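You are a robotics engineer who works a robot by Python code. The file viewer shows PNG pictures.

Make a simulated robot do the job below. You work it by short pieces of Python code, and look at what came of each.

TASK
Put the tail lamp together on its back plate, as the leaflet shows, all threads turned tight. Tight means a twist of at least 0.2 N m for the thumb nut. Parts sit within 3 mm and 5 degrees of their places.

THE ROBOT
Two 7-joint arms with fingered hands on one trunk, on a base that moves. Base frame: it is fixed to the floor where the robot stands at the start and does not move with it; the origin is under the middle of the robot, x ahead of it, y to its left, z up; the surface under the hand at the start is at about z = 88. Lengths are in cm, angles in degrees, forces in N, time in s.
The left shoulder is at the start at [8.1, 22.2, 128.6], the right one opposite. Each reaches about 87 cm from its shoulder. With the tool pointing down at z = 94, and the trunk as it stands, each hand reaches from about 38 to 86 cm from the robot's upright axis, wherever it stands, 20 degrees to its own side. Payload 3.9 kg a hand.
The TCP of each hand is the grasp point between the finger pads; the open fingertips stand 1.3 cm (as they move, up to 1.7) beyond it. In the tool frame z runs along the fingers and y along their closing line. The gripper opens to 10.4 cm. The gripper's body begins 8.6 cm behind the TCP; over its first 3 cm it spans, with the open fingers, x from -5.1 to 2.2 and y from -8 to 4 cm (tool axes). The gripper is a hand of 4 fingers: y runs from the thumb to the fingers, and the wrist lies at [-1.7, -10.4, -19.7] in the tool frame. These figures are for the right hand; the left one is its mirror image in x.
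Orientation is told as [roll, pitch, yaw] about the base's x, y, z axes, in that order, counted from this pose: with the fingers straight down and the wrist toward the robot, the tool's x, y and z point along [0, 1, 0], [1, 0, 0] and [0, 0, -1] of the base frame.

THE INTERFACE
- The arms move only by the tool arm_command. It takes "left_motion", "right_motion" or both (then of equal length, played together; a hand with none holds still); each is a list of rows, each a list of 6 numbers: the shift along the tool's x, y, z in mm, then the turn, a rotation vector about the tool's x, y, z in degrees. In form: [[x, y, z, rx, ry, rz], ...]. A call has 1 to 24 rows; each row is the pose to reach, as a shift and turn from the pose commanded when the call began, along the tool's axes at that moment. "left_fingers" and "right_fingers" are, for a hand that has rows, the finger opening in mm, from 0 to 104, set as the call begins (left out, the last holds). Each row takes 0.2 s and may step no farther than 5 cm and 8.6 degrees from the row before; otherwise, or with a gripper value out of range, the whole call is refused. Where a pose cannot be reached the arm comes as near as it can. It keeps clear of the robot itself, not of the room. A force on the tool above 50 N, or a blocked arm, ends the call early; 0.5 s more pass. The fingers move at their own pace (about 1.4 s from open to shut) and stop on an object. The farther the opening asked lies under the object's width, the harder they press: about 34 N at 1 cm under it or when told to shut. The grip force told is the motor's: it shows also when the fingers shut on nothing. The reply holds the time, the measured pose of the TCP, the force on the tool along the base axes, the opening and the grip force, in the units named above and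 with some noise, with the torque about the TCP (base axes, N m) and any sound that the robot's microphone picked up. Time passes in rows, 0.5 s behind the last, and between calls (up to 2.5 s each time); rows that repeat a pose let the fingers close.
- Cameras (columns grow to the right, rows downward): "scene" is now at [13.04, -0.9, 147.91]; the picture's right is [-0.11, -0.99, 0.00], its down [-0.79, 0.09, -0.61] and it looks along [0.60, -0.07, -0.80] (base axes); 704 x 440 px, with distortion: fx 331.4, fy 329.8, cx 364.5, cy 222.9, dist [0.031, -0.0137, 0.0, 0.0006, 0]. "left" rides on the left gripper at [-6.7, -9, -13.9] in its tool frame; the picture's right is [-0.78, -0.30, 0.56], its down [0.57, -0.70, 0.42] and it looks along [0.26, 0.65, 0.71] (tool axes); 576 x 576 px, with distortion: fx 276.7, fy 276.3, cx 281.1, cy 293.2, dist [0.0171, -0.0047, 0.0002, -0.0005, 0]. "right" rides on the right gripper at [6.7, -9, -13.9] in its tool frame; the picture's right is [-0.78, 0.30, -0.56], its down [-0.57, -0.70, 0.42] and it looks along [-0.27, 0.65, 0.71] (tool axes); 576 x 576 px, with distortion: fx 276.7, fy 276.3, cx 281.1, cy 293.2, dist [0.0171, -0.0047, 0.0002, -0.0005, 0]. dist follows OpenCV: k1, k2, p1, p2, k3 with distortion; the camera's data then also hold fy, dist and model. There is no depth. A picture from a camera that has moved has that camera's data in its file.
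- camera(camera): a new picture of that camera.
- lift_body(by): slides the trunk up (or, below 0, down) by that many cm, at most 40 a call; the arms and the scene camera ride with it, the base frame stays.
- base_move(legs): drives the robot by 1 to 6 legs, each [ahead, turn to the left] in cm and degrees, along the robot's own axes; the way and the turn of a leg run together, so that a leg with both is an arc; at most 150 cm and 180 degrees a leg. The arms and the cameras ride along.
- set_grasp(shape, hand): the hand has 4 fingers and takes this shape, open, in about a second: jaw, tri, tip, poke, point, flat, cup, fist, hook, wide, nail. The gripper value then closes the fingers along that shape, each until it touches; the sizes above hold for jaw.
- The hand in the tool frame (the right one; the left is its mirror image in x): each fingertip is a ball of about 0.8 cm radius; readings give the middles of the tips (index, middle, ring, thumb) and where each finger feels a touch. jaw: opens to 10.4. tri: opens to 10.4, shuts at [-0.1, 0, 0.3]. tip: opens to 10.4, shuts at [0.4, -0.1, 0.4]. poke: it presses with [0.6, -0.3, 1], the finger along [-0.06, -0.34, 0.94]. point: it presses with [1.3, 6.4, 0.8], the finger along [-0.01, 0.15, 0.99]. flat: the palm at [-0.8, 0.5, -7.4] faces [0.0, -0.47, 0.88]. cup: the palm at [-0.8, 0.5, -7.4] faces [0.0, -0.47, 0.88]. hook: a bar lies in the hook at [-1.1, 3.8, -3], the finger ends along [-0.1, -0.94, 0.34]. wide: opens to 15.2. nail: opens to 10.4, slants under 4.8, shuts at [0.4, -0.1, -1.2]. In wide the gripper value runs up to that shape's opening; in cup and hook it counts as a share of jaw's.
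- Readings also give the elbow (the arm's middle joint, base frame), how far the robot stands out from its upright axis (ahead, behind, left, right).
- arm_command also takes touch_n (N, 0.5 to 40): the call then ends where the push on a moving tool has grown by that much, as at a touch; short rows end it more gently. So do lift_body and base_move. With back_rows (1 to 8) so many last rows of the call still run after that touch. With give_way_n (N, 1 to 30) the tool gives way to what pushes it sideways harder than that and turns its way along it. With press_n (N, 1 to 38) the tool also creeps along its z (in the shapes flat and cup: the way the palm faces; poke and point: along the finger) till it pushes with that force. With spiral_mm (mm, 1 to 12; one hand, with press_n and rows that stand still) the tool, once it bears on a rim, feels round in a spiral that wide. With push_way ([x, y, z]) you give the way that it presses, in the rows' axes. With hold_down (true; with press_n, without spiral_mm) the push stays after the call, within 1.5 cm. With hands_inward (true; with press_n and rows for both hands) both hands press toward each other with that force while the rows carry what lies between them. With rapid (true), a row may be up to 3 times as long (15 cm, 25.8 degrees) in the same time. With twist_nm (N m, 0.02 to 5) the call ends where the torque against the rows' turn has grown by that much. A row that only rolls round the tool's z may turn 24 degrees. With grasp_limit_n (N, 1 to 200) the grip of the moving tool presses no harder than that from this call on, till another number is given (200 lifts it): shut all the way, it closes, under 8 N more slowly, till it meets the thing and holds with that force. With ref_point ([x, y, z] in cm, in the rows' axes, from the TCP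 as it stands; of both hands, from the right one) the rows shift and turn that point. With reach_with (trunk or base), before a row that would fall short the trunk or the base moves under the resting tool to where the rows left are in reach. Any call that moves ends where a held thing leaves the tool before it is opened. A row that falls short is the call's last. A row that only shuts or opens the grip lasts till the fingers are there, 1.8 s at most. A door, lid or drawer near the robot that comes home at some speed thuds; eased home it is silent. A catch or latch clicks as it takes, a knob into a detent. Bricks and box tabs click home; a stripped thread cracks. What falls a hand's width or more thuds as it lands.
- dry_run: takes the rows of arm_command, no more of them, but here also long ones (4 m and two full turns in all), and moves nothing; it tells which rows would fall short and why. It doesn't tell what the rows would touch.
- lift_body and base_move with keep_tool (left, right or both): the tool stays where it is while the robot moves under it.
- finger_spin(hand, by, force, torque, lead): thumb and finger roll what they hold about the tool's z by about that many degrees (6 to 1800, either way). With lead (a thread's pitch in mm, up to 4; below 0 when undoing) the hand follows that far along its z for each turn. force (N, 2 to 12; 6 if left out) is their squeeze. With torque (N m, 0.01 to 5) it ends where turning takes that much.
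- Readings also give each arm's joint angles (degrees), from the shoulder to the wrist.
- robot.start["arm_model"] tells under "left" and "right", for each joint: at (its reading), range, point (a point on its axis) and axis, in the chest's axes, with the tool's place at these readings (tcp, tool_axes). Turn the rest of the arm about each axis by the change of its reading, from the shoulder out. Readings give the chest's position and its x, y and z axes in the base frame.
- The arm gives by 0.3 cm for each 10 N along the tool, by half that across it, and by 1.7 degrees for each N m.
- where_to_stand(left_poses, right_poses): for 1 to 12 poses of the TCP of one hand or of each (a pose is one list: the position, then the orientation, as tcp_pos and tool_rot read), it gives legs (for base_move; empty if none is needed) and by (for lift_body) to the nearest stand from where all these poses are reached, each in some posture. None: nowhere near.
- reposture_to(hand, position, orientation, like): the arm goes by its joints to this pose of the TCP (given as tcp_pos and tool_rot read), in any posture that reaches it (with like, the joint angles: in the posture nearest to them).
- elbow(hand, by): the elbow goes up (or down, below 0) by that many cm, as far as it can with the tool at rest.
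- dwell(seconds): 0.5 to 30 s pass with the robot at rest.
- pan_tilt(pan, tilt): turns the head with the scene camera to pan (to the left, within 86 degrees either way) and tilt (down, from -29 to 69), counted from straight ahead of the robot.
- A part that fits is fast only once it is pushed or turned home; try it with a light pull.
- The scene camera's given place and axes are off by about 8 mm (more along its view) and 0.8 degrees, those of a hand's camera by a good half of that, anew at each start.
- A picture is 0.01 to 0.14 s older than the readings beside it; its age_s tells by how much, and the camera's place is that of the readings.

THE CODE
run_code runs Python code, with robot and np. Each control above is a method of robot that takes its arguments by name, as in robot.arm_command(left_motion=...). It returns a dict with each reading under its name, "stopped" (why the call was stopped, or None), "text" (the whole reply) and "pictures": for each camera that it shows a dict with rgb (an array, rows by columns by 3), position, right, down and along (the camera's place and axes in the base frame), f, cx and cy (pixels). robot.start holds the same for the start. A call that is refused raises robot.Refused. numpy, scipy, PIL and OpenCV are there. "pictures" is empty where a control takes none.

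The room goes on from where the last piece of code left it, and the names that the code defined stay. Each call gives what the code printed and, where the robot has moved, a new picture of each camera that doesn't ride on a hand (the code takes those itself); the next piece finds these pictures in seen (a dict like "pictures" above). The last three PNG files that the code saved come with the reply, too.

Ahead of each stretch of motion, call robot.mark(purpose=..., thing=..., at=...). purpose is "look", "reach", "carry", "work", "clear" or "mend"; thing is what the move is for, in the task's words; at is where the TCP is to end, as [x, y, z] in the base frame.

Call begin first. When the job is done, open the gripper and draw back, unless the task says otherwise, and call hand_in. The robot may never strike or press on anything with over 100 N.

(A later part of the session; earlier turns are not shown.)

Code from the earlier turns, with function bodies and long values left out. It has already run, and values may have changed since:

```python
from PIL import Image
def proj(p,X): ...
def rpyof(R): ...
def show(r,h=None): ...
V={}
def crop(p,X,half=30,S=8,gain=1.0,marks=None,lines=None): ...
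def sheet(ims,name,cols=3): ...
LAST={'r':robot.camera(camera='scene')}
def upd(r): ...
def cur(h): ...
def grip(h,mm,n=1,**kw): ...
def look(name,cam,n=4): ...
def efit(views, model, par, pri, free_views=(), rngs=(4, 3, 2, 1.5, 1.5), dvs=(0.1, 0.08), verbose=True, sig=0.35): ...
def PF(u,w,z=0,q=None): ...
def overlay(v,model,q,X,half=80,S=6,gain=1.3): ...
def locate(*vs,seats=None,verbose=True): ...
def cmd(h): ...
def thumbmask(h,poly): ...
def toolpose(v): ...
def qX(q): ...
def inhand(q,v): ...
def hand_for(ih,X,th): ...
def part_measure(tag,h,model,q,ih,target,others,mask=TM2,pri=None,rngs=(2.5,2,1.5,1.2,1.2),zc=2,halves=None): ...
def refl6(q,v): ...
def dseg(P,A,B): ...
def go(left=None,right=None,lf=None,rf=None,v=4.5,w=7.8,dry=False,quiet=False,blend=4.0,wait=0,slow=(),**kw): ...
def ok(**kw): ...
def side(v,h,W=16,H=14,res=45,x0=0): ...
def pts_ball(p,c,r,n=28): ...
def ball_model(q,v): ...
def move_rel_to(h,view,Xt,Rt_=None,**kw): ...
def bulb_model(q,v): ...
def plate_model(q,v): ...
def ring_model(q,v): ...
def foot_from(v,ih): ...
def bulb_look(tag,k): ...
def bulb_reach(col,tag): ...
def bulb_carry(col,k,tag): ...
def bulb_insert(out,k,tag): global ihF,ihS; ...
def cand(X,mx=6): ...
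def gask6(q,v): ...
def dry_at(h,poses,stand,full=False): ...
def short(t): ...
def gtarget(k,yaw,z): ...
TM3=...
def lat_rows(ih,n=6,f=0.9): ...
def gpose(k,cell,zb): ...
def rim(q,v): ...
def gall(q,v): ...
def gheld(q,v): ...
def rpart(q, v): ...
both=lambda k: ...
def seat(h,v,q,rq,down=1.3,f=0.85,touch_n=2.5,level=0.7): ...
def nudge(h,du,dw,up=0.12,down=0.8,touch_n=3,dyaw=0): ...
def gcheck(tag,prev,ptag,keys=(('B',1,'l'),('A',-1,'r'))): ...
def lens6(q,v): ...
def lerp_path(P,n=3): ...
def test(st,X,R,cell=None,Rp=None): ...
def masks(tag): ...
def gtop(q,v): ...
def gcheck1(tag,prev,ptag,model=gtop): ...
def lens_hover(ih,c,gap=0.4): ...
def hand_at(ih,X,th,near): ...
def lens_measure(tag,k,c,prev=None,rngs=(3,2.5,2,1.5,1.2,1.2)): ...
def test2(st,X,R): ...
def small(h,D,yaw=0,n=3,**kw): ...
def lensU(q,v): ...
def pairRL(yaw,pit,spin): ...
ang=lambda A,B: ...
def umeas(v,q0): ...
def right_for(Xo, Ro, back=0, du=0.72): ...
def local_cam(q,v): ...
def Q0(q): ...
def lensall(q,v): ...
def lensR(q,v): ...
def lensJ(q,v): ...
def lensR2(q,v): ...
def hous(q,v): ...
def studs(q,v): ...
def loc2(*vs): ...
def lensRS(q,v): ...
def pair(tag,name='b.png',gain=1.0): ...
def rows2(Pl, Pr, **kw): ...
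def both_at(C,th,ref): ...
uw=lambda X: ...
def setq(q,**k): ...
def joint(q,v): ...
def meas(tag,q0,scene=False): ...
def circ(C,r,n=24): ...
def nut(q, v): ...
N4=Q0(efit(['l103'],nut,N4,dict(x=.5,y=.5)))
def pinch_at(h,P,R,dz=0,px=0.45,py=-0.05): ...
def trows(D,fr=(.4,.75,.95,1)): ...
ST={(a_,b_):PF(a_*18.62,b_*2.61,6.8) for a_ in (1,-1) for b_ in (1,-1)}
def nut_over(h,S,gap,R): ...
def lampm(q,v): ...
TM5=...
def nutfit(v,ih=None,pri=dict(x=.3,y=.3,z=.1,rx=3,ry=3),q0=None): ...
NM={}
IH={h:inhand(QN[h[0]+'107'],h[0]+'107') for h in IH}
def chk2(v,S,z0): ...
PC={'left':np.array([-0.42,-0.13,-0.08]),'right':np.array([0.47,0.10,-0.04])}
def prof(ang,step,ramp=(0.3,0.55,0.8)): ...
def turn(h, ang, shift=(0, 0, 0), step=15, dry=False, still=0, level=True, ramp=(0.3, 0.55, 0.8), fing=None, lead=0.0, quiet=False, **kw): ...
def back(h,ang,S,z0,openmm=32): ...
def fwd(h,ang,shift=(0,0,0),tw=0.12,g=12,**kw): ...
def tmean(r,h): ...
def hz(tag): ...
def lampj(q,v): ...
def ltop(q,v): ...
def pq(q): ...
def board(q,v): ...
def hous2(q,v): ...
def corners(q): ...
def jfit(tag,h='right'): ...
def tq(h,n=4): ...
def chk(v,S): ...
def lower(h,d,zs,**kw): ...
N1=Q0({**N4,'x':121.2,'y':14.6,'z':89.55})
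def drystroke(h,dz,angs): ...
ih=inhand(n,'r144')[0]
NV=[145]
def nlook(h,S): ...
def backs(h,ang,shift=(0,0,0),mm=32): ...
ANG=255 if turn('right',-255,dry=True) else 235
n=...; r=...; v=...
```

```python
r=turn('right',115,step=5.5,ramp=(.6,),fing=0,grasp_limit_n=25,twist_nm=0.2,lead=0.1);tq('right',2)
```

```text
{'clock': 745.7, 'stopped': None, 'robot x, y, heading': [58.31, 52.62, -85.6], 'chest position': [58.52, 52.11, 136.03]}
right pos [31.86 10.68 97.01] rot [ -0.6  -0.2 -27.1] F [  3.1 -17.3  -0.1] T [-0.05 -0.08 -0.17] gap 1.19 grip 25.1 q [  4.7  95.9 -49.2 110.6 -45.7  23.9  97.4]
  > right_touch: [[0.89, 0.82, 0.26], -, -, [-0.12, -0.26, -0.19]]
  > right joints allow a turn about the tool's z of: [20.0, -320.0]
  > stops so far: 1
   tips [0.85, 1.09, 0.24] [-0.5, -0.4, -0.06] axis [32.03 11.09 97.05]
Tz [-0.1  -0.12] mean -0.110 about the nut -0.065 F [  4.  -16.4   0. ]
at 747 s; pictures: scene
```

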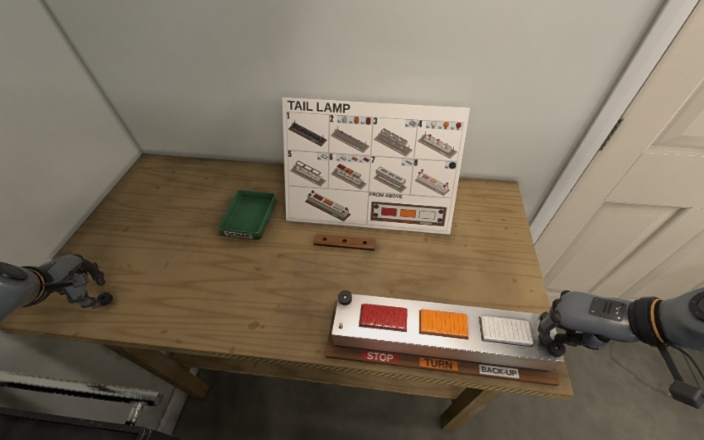

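```python
look('r151','right')
robot.mark(purpose='mend',thing='thumb nut',at=cmd('right')[0].round(1).tolist())
print(cmd('right')[0],rpyof(cmd('right')[1]))
r=grip('right',33,n=2)
look('r152','right')
sheet([crop(V[v],[275,345],65,7,1.6) for v in ('r151','r152')],'b.png',2)
```

```text
[31.94 11.66 96.95] [ -0.02   0.02 -26.36]
{'clock': 749.0, 'stopped': None, 'robot x, y, heading': [58.31, 52.62, -85.6], 'chest position': [58.51, 52.49, 136.03]}
right pos [31.99 10.95 97.06] rot [ -0.6  -0.2 -27.1] F [-1.4  0.2  0.2] T [0.02 0.   0.  ] gap 3.39 grip 0.0 q [  5.3  95.8 -49.6 110.5 -46.2  24.   98. ]
  > left_mean force: [0.25, -0.04, -0.01]
  > right_mean force: [3.58, -3.54, -0.09]
  > right joints allow a turn about the tool's z of: [20.0, -320.0]
  > stops so far: 1
tips [[0.9, 2.32, 0.45], [-1.1, -0.43, -4.57], [-2.89, -0.69, -5.41], [-0.03, -2.58, 0.27]]
at 749 s; pictures: scene, b.png
```

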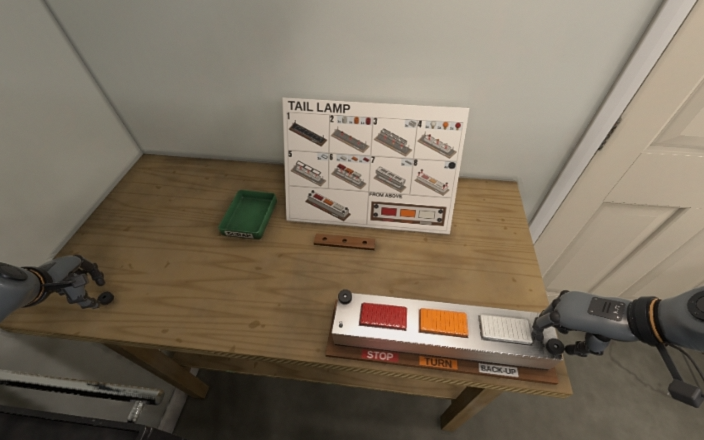

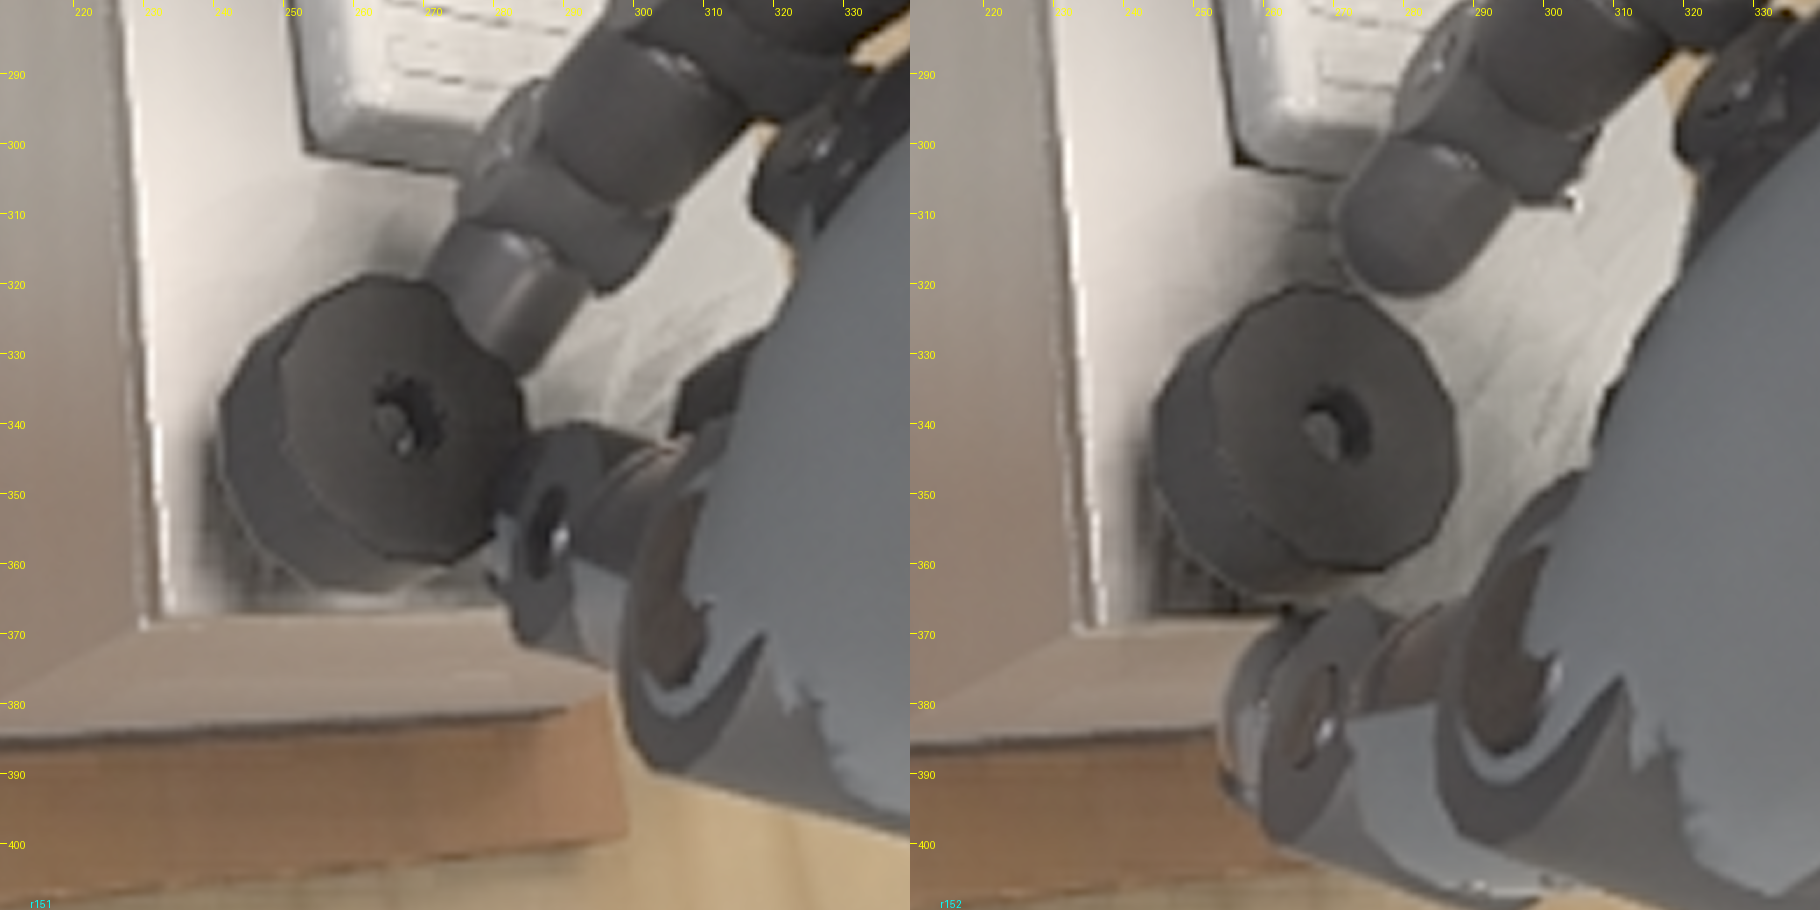

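```python
X,R=cmd('right');print(X,rpyof(R),cur('right')[0])
V['r152']['mask']=thumbmask('right',TM5);NMs=NM['right'];NM['right']=np.zeros((576,576),bool)
n=nutfit('r152',ih=(np.array([1.1,0.1,0.1]),IH['right'][1]),pri=dict(x=.4,y=.4,z=.1,rx=2,ry=2));NM['right']=NMs
print(inhand(n,'r152')[0],qX(n),ST[-1,1],toolpose('r152')[0])
look('r153','right');print(toolpose('r153')[0]);r=upd(robot.dwell(seconds=0.5));show(r)
```

```text
[31.94 11.67 96.95] [ -0.02   0.02 -26.36] [31.99 10.95 97.06]
{'x': '32.122+-0.024', 'y': '11.794+-0.040', 'z': '96.923+-0.063', 'rx': '0.530+-0.967', 'ry': '-1.389+-0.845'}
   r152 n 60 in 44 med 0.33 dv None
[ 1.02 -0.13  0.12] [32.12 11.79 96.92] [32.04 12.04 96.77] [31.77 10.82 97.05]
[31.77 10.82 97.05]
{'clock': 749.5, 'stopped': None, 'robot x, y, heading': [58.31, 52.62, -85.6], 'chest position': [58.48, 52.51, 136.03]}
left pos [121.61  14.89  92.07] rot [ -0.1  -0.1 -54.9] F [0.6 0.4 0.2] T [-0.03 -0.01  0.  ] gap 3.59 grip 0.0 q [ 33.8  98.5 -96.1  87.7 -20.9 -10.  146.2]
right pos [31.87 10.92 97.12] rot [ -0.6  -0.2 -27.1] F [0.1 0.1 0.1] T [ 0.02  0.02 -0.01] gap 3.39 grip 0.1 q [  4.9  96.  -49.3 110.6 -45.7  24.   97.6]
  > left_mean force: [-0.31, 0.45, -0.13]
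  > right_mean force: [0.14, 0.14, 0.37]
  > stops so far: 1
at 750 s; pictures: scene
```

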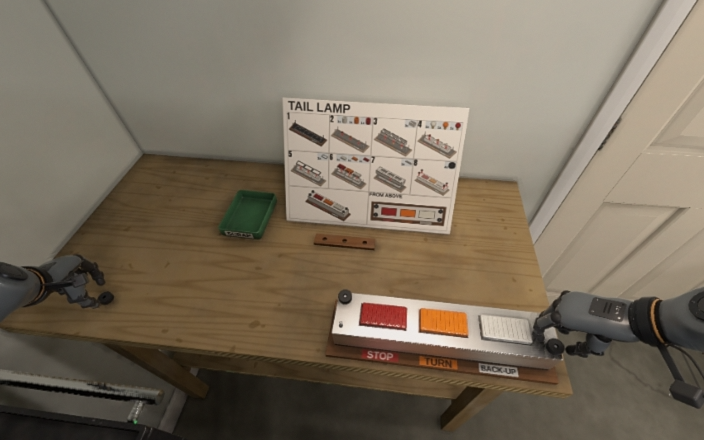

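```python
r=turn('right',-16,step=6,ramp=(.6,),touch_n=5);print(cmd('right')[0],cur('right')[0])
NM['right']=np.zeros((576,576),bool);look('r154','right');V['r154']['mask']=thumbmask('right',TM5)
n=nutfit('r154',q0=setq(N4,x=ST[-1,1][0],y=ST[-1,1][1],z=96.95),pri=dict(x=.4,y=.4,z=.1,rx=2,ry=2));NM['right']=NMs;print(inhand(n,'r154')[0]);overlay('r154',nut,n,qX(n),50,8,1.6).save('a.png')
```

```text
{'clock': 750.7, 'stopped': None, 'robot x, y, heading': [58.31, 52.62, -85.6], 'chest position': [58.49, 52.49, 136.03]}
right pos [32.03 11.56 96.96] rot [ -0.3   0.  -10.4] F [-0.1 -0.1  0.6] T [0.   0.   0.01] gap 3.39 grip 0.1 q [  8.8  91.9 -49.4 105.4 -48.8  38.3  87.3]
  > right joints allow a turn about the tool's z of: [30.0, -300.0]
  > stops so far: 1
   tips [0.9, 2.32, 0.45] [-0.03, -2.58, 0.27] axis [32.08 12.   97.  ]
[32.06 11.63 96.95] [32.03 11.56 96.96]
{'x': '32.138+-0.035', 'y': '11.828+-0.035', 'z': '96.904+-0.063', 'rx': '0.898+-0.892', 'ry': '-0.040+-0.819'}
   r154 n 58 in 50 med 0.22 dv None
[0.37 0.27 0.08]
at 751 s; pictures: scene, a.png
```

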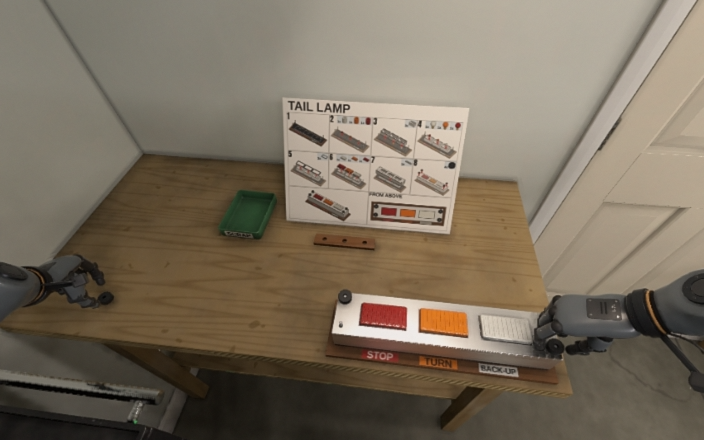

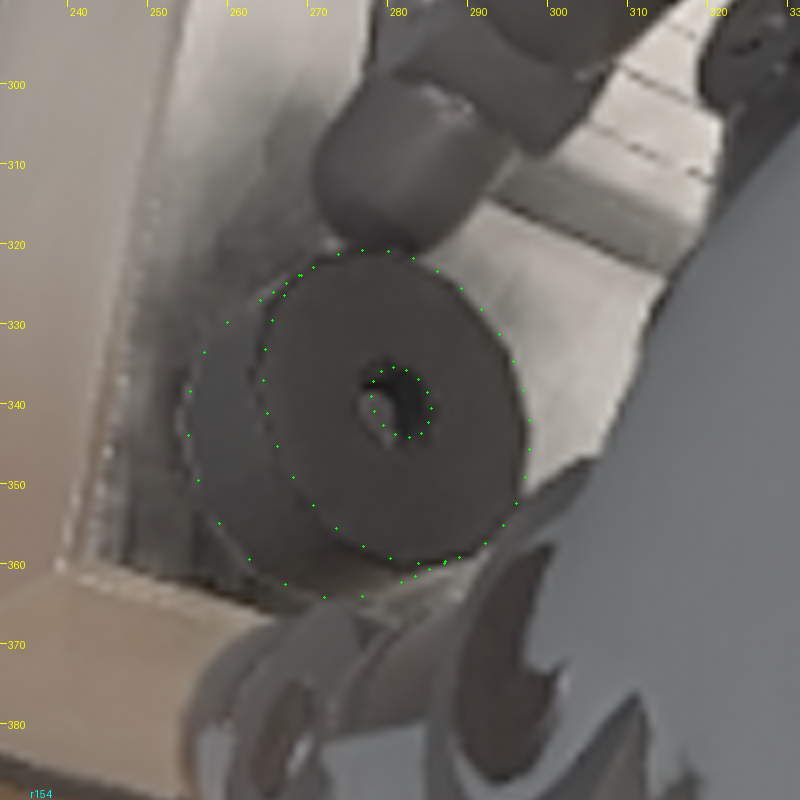

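```python
robot.mark(purpose='work',thing='thumb nut',at=cmd('right')[0].round(1).tolist())
r=upd(robot.arm_command(right_motion=[[0,0.3,0.8,0,0,0]]))
r=grip('right',0,grasp_limit_n=27);look('r155','right')
r=turn('right',27,step=2.2,ramp=(.6,),twist_nm=0.35);tq('right',2);look('r156','right')
sheet([crop(V[v],[275,340],45,10,1.8) for v in ('r155','r156')],'b.png',2)
```

```text
{'clock': 752.8, 'stopped': None, 'robot x, y, heading': [58.31, 52.62, -85.6], 'chest position': [58.54, 52.51, 136.03]}
right pos [32.16 11.68 96.85] rot [ -0.1  -0.1 -10.6] F [ 1.   1.3 -0.4] T [ 0.    0.   -0.05] gap 1.48 grip 14.8 q [  9.   91.8 -49.6 105.4 -48.9  38.2  87.6]
  > left_mean force: [0.17, 0.21, 0.09]
  > right_mean force: [0.26, 0.25, 0.69]
  > right_touch: [[0.72, 1.04, 0.43], -, -, [0.02, -1.45, 0.3]]
  > right joints allow a turn about the tool's z of: [30.0, -300.0]
  > stops so far: 1
tips [[0.82, 1.23, 0.36], [-1.03, -0.38, -4.71], [-3.03, -0.68, -5.49], [0.0, -1.67, 0.35]]
{'clock': 756.1, 'stopped': None, 'robot x, y, heading': [58.31, 52.62, -85.6], 'chest position': [58.54, 52.64, 136.1]}
right pos [32.27 12.01 96.94] rot [  0.5  -0.3 -37.5] F [ 6.8  4.4 -0.4] T [ 0.01 -0.07 -0.04] gap 0.32 grip 27.1 q [  3.2  98.8 -51.4 115.  -45.1  14.4 105.4]
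  > right_touch: [[0.68, 0.77, 0.34], -, -, [-1.28, -0.75, 0.02]]
  > right joints allow a turn about the tool's z of: [10.0, -330.0]
  > stops so far: 1
   tips [0.69, 0.79, 0.39] [-1.21, -0.98, 0.0] axis [32.51 12.38 96.98]
Tz [-0.03 -0.06] mean -0.045 about the nut -0.033 F [6.8 5.2 0.3]
at 757 s; pictures: scene, b.png
```

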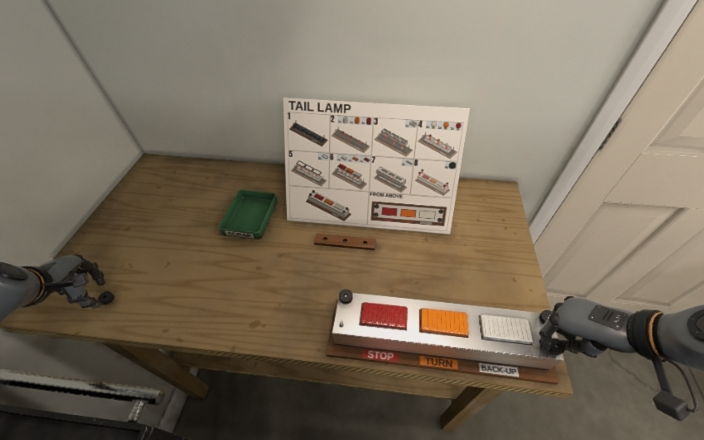

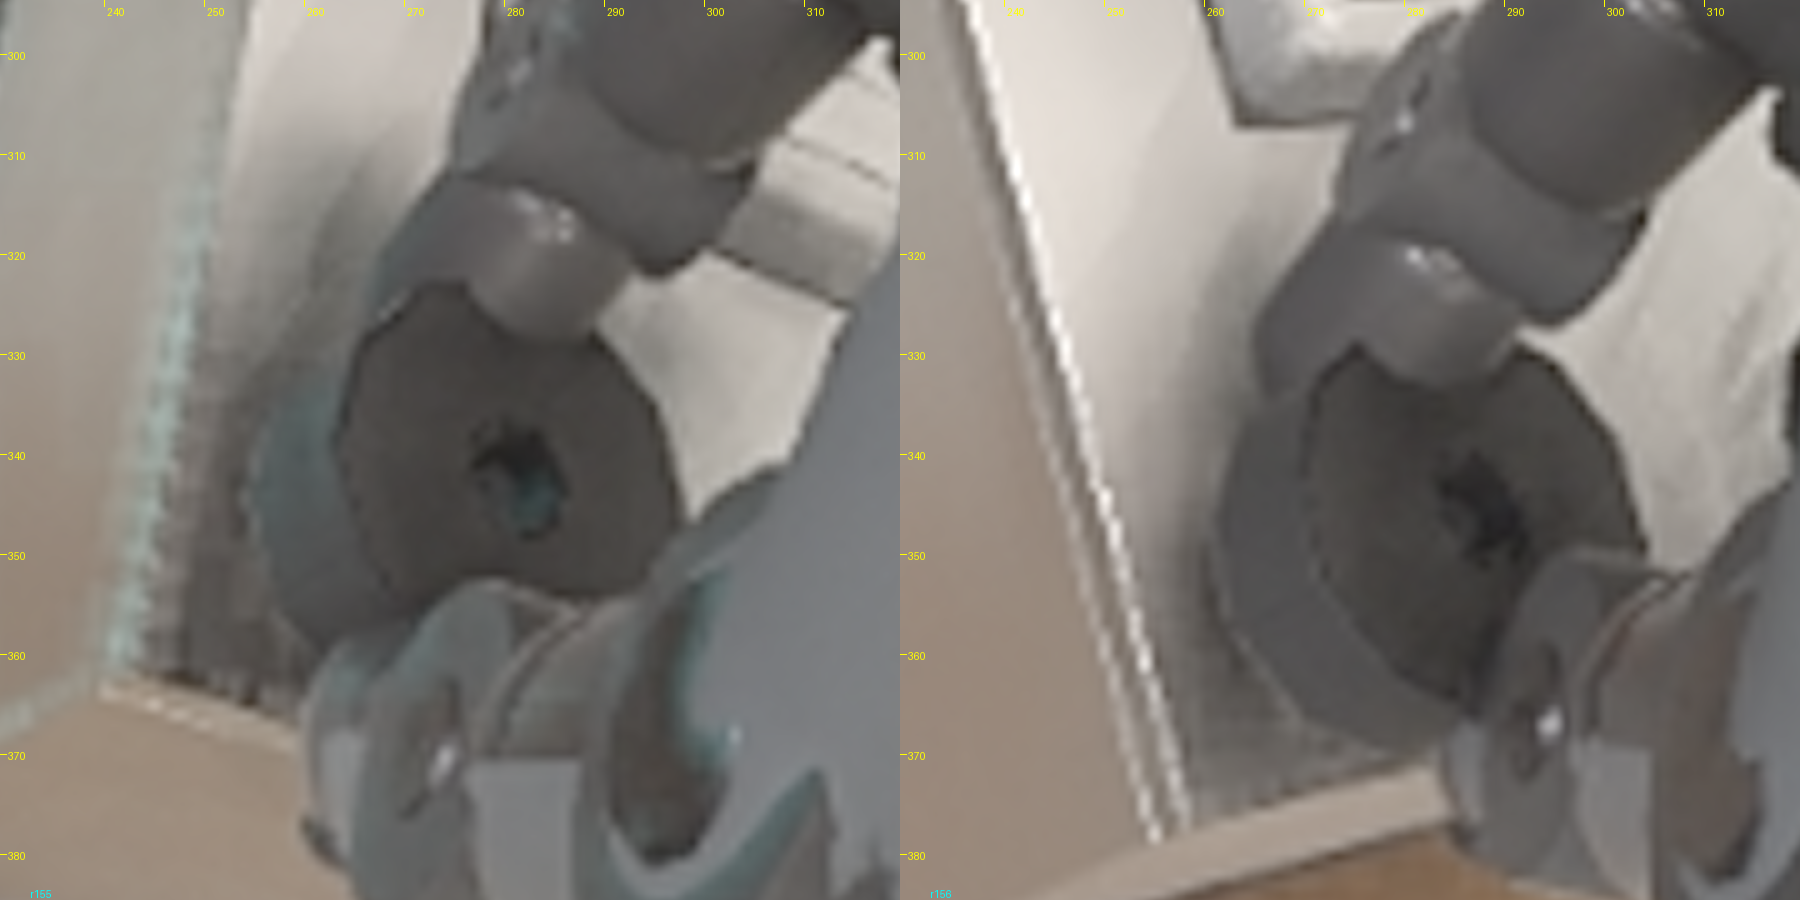

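```python
robot.mark(purpose='mend',thing='thumb nut',at=cmd('right')[0].round(1).tolist())
r=turn('right',-45,shift=(0.22,0,0),step=9,ramp=(.4,.7),fing=33);print(cmd('right')[0],cur('right')[0])
def nut_open(v,h,S,z):
    look(v,h);V[v]['mask']=thumbmask(h,TM5);m=NM[h];NM[h]=np.zeros((576,576),bool)
    n=nutfit(v,q0=setq(N4,x=S[0],y=S[1],z=z),pri=dict(x=.4,y=.4,z=.1,rx=1,ry=1));NM[h]=m;print(inhand(n,v)[0],proj(V[v],qX(n)));return n
n=nut_open('r157','right',ST[-1,1],96.95);overlay('r157',nut,n,qX(n),50,8,1.6).save('a.png')
```

```text
{'clock': 761.3, 'stopped': None, 'robot x, y, heading': [58.31, 52.62, -85.6], 'chest position': [58.43, 52.46, 136.03]}
right pos [32.29 11.75 96.72] rot [0.2 0.1 7.7] F [-0.2 -0.1  0.9] T [ 0.02  0.01 -0.02] gap 3.54 grip 0.1 q [ 15.8  86.5 -51.5  99.3 -54.1  53.5  78. ]
  > right joints allow a turn about the tool's z of: [50.0, -290.0]
  > stops so far: 1
   tips [0.89, 2.36, 0.38] [0.07, -2.46, 0.32] axis [32.2  12.18 96.76]
[32.36 11.81 96.88] [32.29 11.75 96.72]
{'x': '32.259+-0.058', 'y': '11.899+-0.035', 'z': '96.986+-0.080', 'rx': '-0.000+-0.942', 'ry': '-0.115+-0.770'}
   r157 n 39 in 18 med 0.73 dv None
[ 0.35  0.1  -0.  ] [[281.92 341.65]]
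at 764 s; pictures: scene, a.png
```

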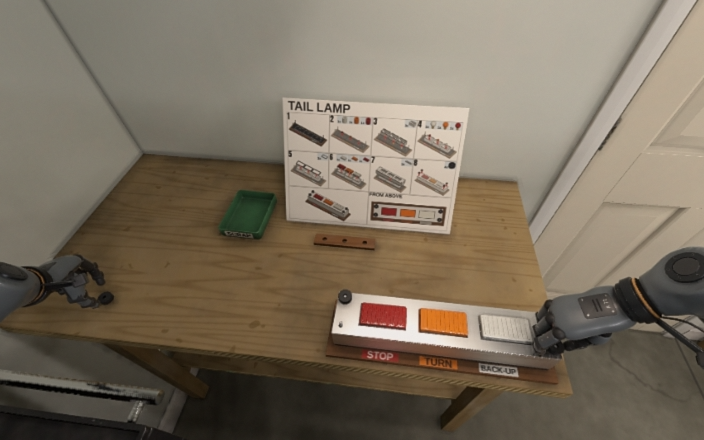

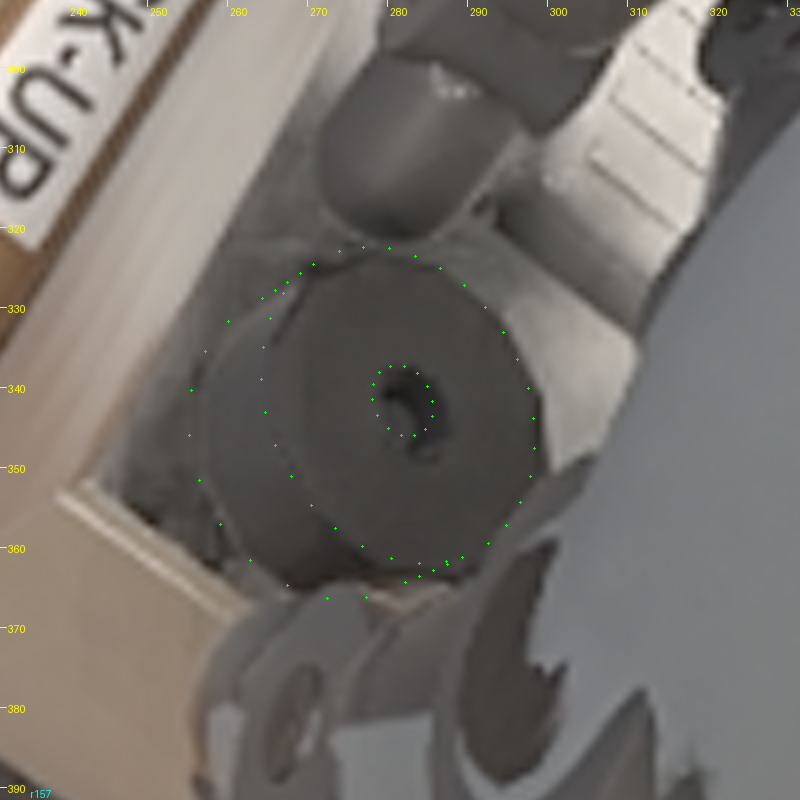

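```python
PC['right']=np.array([0.2,-0.1,-0.04])
robot.mark(purpose='work',thing='thumb nut',at=cmd('right')[0].round(1).tolist())
r=grip('right',0,n=3,grasp_limit_n=20);look('r158','right')
r=turn('right',14,step=2.0,ramp=(.6,),twist_nm=0.36);tq('right',2);look('r159','right')
sheet([crop(V[v],[275,340],45,10,1.8) for v in ('r158','r159')],'b.png',2)
```

```text
{'clock': 769.5, 'stopped': None, 'robot x, y, heading': [58.31, 52.63, -85.7], 'chest position': [58.2, 52.83, 136.15]}
right pos [32.04 12.27 96.85] rot [0.4 0.1 7.6] F [-0.9  6.6 -0.8] T [ 0.01 -0.01 -0.04] gap 1.36 grip 19.9 q [ 15.6  86.7 -51.6  99.5 -54.1  53.5  78.2]
  > left_mean force: [0.0, 0.06, -0.15]
  > right_mean force: [-0.02, 1.3, 1.26]
  > right_touch: [[0.72, 0.73, 0.26], -, -, [-0.21, -1.36, 0.19]]
  > right joints allow a turn about the tool's z of: [50.0, -290.0]
  > stops so far: 1
tips [[0.7, 0.76, 0.29], [-1.09, -0.23, -5.03], [-2.95, -0.71, -5.89], [-0.21, -1.52, 0.2]]
{'clock': 771.5, 'stopped': 'stopped in row 7 (right hand): the force on the tool passed its limit at 60 N (the readings are from after the stop); the commanded pose is now the measured one', 'robot x, y, heading': [58.31, 52.63, -85.7], 'chest position': [58.18, 52.79, 136.15]}
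right pos [31.65 14.05 96.37] rot [ 1.9  0.6 -0.5] F [-2.8  9.5 -0.2] T [-0.05  0.04  0.04] gap 0.6 grip 19.1 q [ 10.8  90.6 -51.1 103.7 -51.3  46.5  82.1]
  > right joints allow a turn about the tool's z of: [40.0, -290.0]
  > stops so far: 2, the hardest at 60 N
  > stopped in row 7 (right hand): the force on the tool passed its limit at 60 N (the readings are from after the stop); the commanded pose is now the measured one
   tips [0.64, -1.19, -0.51] [-0.1, 0.38, -0.41] axis [31.55 14.25 96.42]
Tz [ 0.05 -0.05] mean 0.000 about the nut 0.005 F [-1.7  8.2  0.4]
at 773 s; hardest force stop 60 N; pictures: scene, b.png
```

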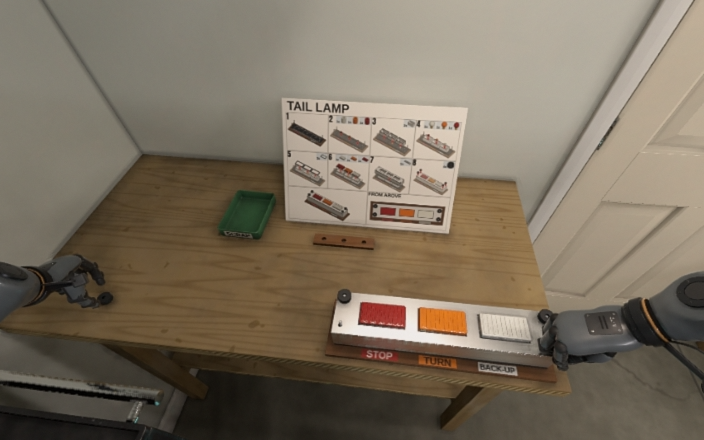

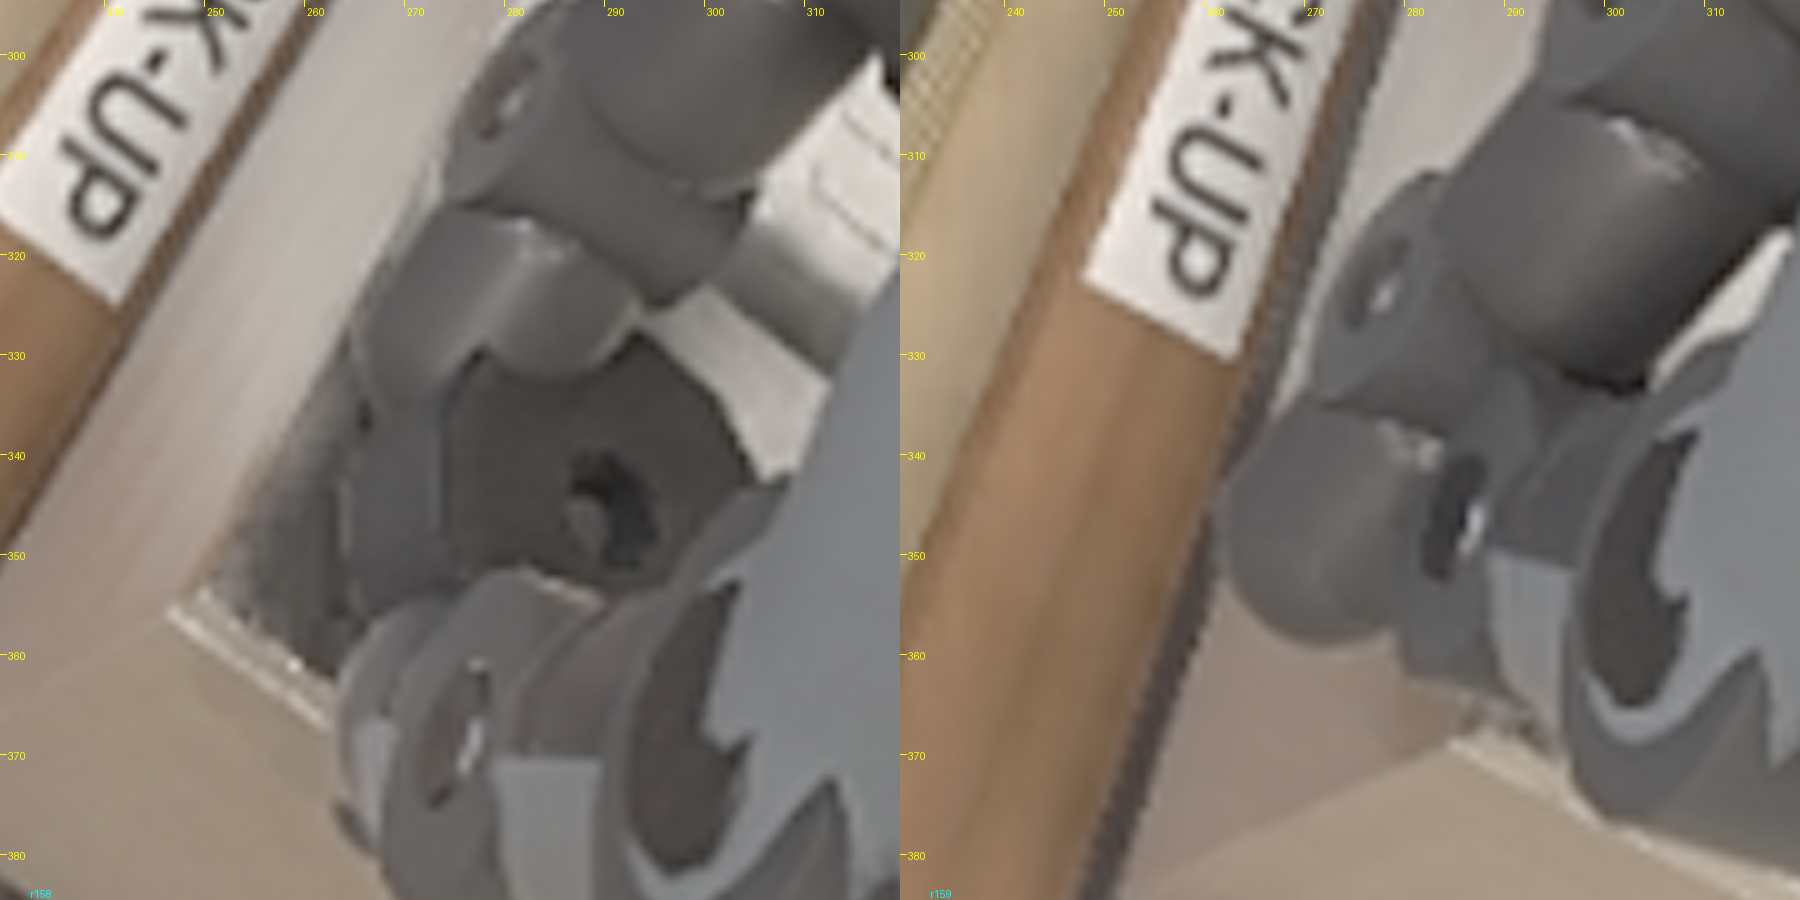

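```python
print([l for l in LAST['r']['text'].split('\n') if any(k in l for k in ('sound','hear','crack','click','thud'))]);print(cmd('right')[0])
robot.mark(purpose='mend',thing='thumb nut',at=(cur('right')[0]+[0,0.8,4]).round(1).tolist())
X,R=cur('right')
P=[[0,0.35,0.05],[0,0.7,0.3],[0,0.8,1.2],[0,0.8,2.4],[0,0.6,3.4],[0,0.3,3.9]]
r=upd(robot.arm_command(right_motion=[np.r_[10*R.T@p,0,0,0].round(2).tolist() for p in P],touch_n=8));show(r,'right')
if not r['stopped']: r=grip('right',40,n=2)
look('r160','right');look('s160','scene',8)
Image.fromarray((255*(np.clip(V['r160']['rgb'],0,255)/255)**(1/1.3)).astype(np.uint8)).resize((1000,1000)).save('a.png')
crop(V['s160'],PF(0,0,4),135,6,1.2).crop((0,420,1620,1220)).save('b.png')
```

```text
[]
[31.71 13.73 96.44]
{'clock': 773.6, 'stopped': "stopped in row 2 (right hand): the force on the tool changed by as much as was asked; the commanded pose now lies on the row's line, as far along as the tool got", 'robot x, y, heading': [58.31, 52.63, -85.8], 'chest position': [58.37, 52.6, 136.04]}
right pos [31.67 14.41 96.21] rot [ 2.4  0.5 -0.4] F [1.5 2.  0.3] T [-0.07  0.02  0.01] gap 0.01 grip 19.9 q [ 10.3  90.8 -51.2 104.1 -51.1  46.4  81.9]
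  > right joints allow a turn about the tool's z of: [40.0, -290.0]
  > stops so far: 2, the hardest at 60 N
  > stopped in row 2 (right hand): the force on the tool changed by as much as was asked; the commanded pose now lies on the row's line, as far along as the tool got
at 774 s; pictures: scene, a.png, b.png
```

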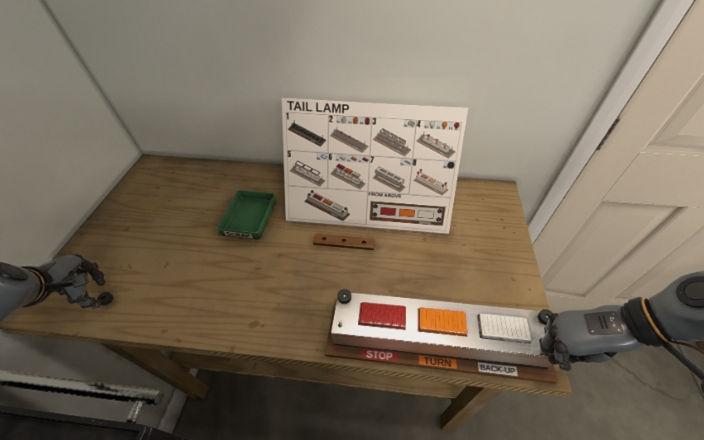

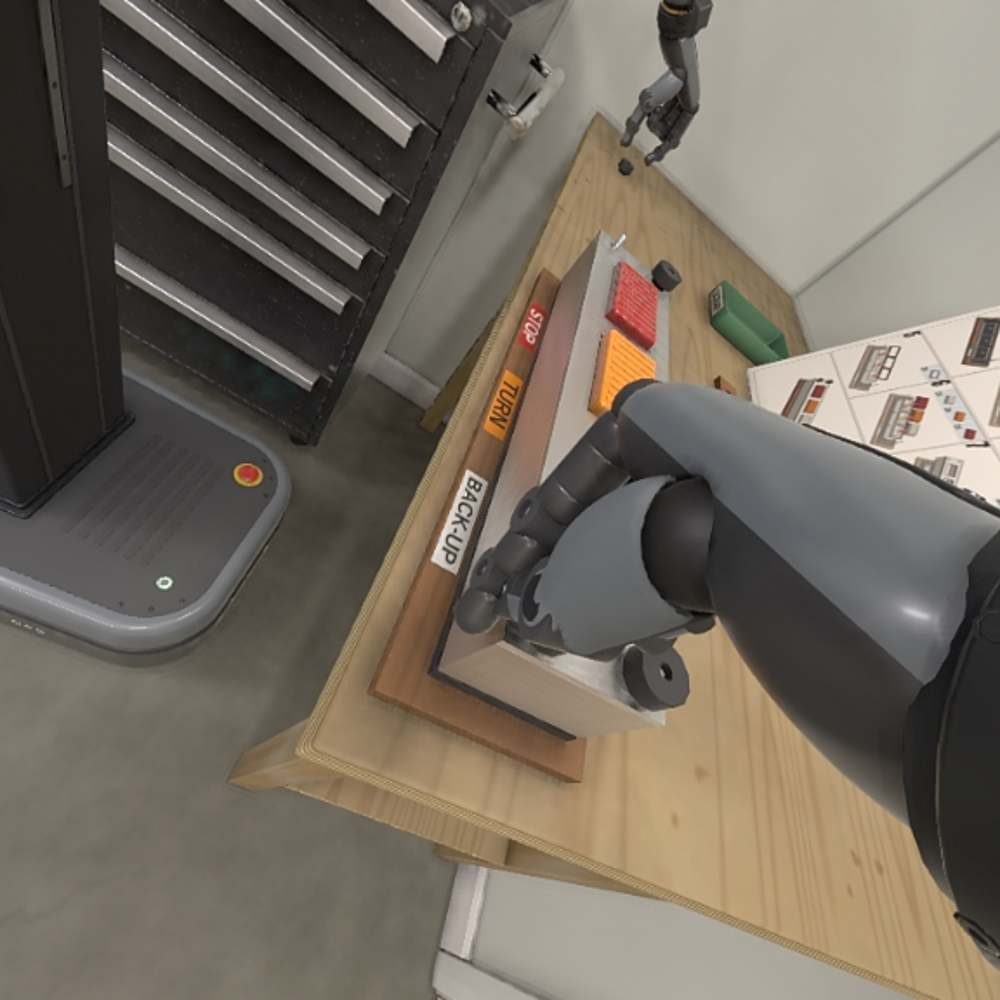

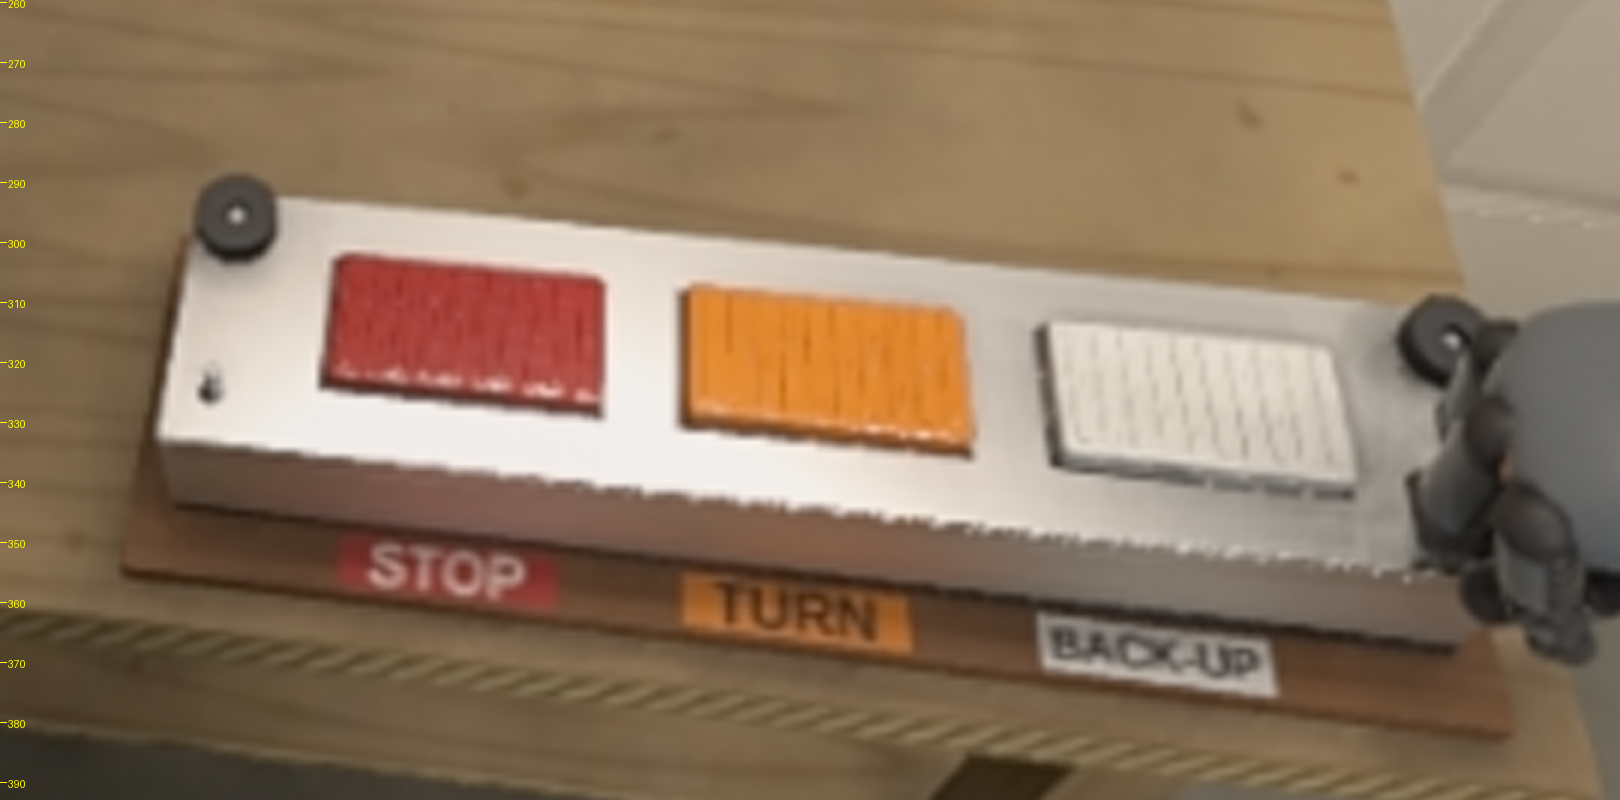

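```python
X,R=cur('right');print(cmd('right')[0],rpyof(cmd('right')[1]))
P=[[0,0.25,0.3],[0,0.35,1.2],[0,0.35,2.4],[0,0.2,3.6],[0,0,4.4]]
r=upd(robot.arm_command(right_motion=[np.r_[10*R.T@p,0,0,0].round(2).tolist() for p in P],touch_n=8));show(r,'right')
if not r['stopped']: r=grip('right',45,n=2)
look('r161','right');look('s161','scene',8)
Image.fromarray((255*(np.clip(V['r161']['rgb'],0,255)/255)**(1/1.3)).astype(np.uint8)).resize((1000,1000)).save('a.png')
```

```text
[31.71 14.25 96.25] [ 2.51  0.57 -0.47]
{'clock': 776.0, 'stopped': None, 'robot x, y, heading': [58.31, 52.65, -85.8], 'chest position': [58.32, 52.49, 136.0]}
right pos [ 31.67  14.23 100.65] rot [ 2.4  0.5 -0.4] F [-0.7  1.2  0.1] T [-0.04  0.01  0.01] gap 0.01 grip 20.4 q [ 10.   97.8 -48.  109.1 -46.8  47.7  83. ]
  > right joints allow a turn about the tool's z of: [120.0, -290.0]
  > stops so far: 2, the hardest at 60 N
{'clock': 777.6, 'stopped': None, 'robot x, y, heading': [58.31, 52.64, -85.8], 'chest position': [58.33, 52.49, 136.0]}
right pos [ 31.67  14.22 100.64] rot [ 2.4  0.5 -0.5] F [-0.2  0.3  0.3] T [-0.03 -0.02  0.  ] gap 4.27 grip 0.1 q [ 10.   97.7 -48.  109.1 -46.8  47.7  83. ]
  > left_mean force: [0.0, 0.09, -0.09]
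  > right_mean force: [-0.15, -0.11, -0.1]
  > right joints allow a turn about the tool's z of: [120.0, -290.0]
  > stops so far: 2, the hardest at 60 N
tips [[0.96, 3.0, 0.49], [-1.08, -0.43, -4.58], [-3.03, -0.65, -5.43], [0.08, -3.1, 0.37]]
at 778 s; pictures: scene, a.png
```

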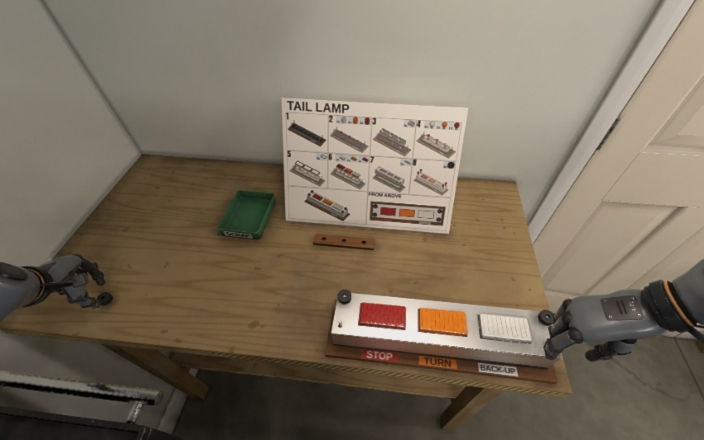

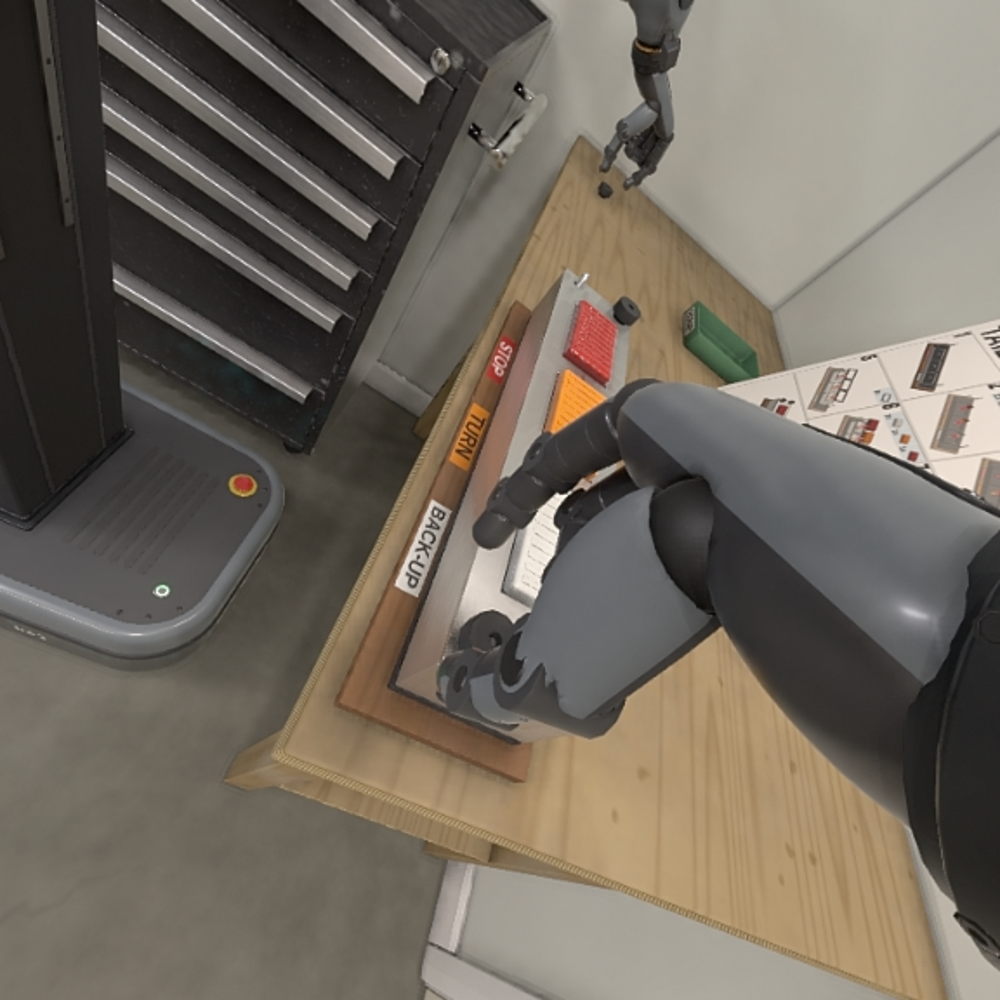

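```python
look('l162','left');a=efit(['l162'],nut,N1,dict(x=.5,y=.5),rngs=(8,6,4,3,2,1.5));ih=inhand(a,'l162')[0];print(ih,cmd('left')[0],cur('left')[0])
locate('s161',seats=[]);V['r161']['mask']=thumbmask('right',TM3);locate('r161',seats=[])
D=ih-[-0.43,-0.15,-0.06];print(D)
if np.linalg.norm(D[:2])<0.6:
    robot.mark(purpose='reach',thing='thumb nut',at=(cur('left')[0]-[0,0,D[2]]).round(1).tolist())
    r=upd(robot.arm_command(left_motion=trows(D,fr=(.15,.45,.75,.93,1)),touch_n=4));show(r,'left')
    look('l163','left');a=efit(['l163'],nut,Q0(a),dict(x=.5,y=.5));ih=inhand(a,'l163')[0];print(ih)
    if not r['stopped'] and np.linalg.norm(ih[:2]-[-0.43,-0.15])<0.25:
        r=grip('left',0,grasp_limit_n=9)
        look('l164','left');a=efit(['l164'],nut,Q0(a),dict(x=.5,y=.5));IH['left']=inhand(a,'l164');print(IH['left'][0])
        overlay('l164',nut,a,qX(a),50,8,1.6).save('b.png')
```

```text
{'x': '121.043+-0.010', 'y': '14.687+-0.009'}
   l162 n 58 in 46 med 0.25 dv None
[-0.29 -0.16  2.48] [121.45  14.64  92.11] [121.52  14.76  91.95]
{}
   s161 n 125 in 105 med 0.19 dv [-0.06 -0.    0.04  0.02 -0.    0.13]
{}
   r161 n 126 in 97 med 0.13 dv [-0.01 -0.08 -0.04  0.03  0.01  0.02]
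[ 0.14 -0.01  2.54]
{'clock': 779.2, 'stopped': None, 'robot x, y, heading': [58.31, 52.64, -85.8], 'chest position': [58.32, 52.48, 136.0]}
left pos [121.72  14.73  89.67] rot [ -0.1   0.1 -55.1] F [-0.2  0.   0. ] T [0.01 0.04 0.  ] gap 3.59 grip 0.1 q [ 27.8  94.4 -90.5  82.8 -25.8  -9.5 150.3]
  > left joints allow a turn about the tool's z of: [0.0, -150.0]
  > stops so far: 2, the hardest at 60 N
{'x': '121.011+-0.011', 'y': '14.590+-0.010'}
   l163 n 55 in 37 med 0.37 dv None
[-0.44 -0.19  0.04]
{'clock': 780.3, 'stopped': None, 'robot x, y, heading': [58.31, 52.64, -85.8], 'chest position': [58.32, 52.49, 136.0]}
left pos [121.7   14.75  89.64] rot [ -0.1   0.1 -55.1] F [0.  0.2 0.3] T [-0.06  0.01  0.01] gap 2.23 grip 9.0 q [ 27.8  94.4 -90.6  82.8 -25.7  -9.6 150.3]
  > left_mean force: [-0.27, -0.25, 0.07]
  > left_touch: [[-0.75, 0.95, 0.36], -, -, [0.07, -1.41, 0.18]]
  > right_mean force: [-0.04, -0.11, -0.21]
  > left joints allow a turn about the tool's z of: [0.0, -150.0]
  > stops so far: 2, the hardest at 60 N
tips [[-0.76, 1.5, 0.31], [1.11, -0.26, -4.81], [3.04, -0.69, -5.63], [0.05, -2.12, 0.28]]
{'x': '121.019+-0.011', 'y': '14.722+-0.012'}
   l164 n 43 in 35 med 0.34 dv None
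[-0.35 -0.27  0.01]
at 780 s; pictures: scene, b.png
```

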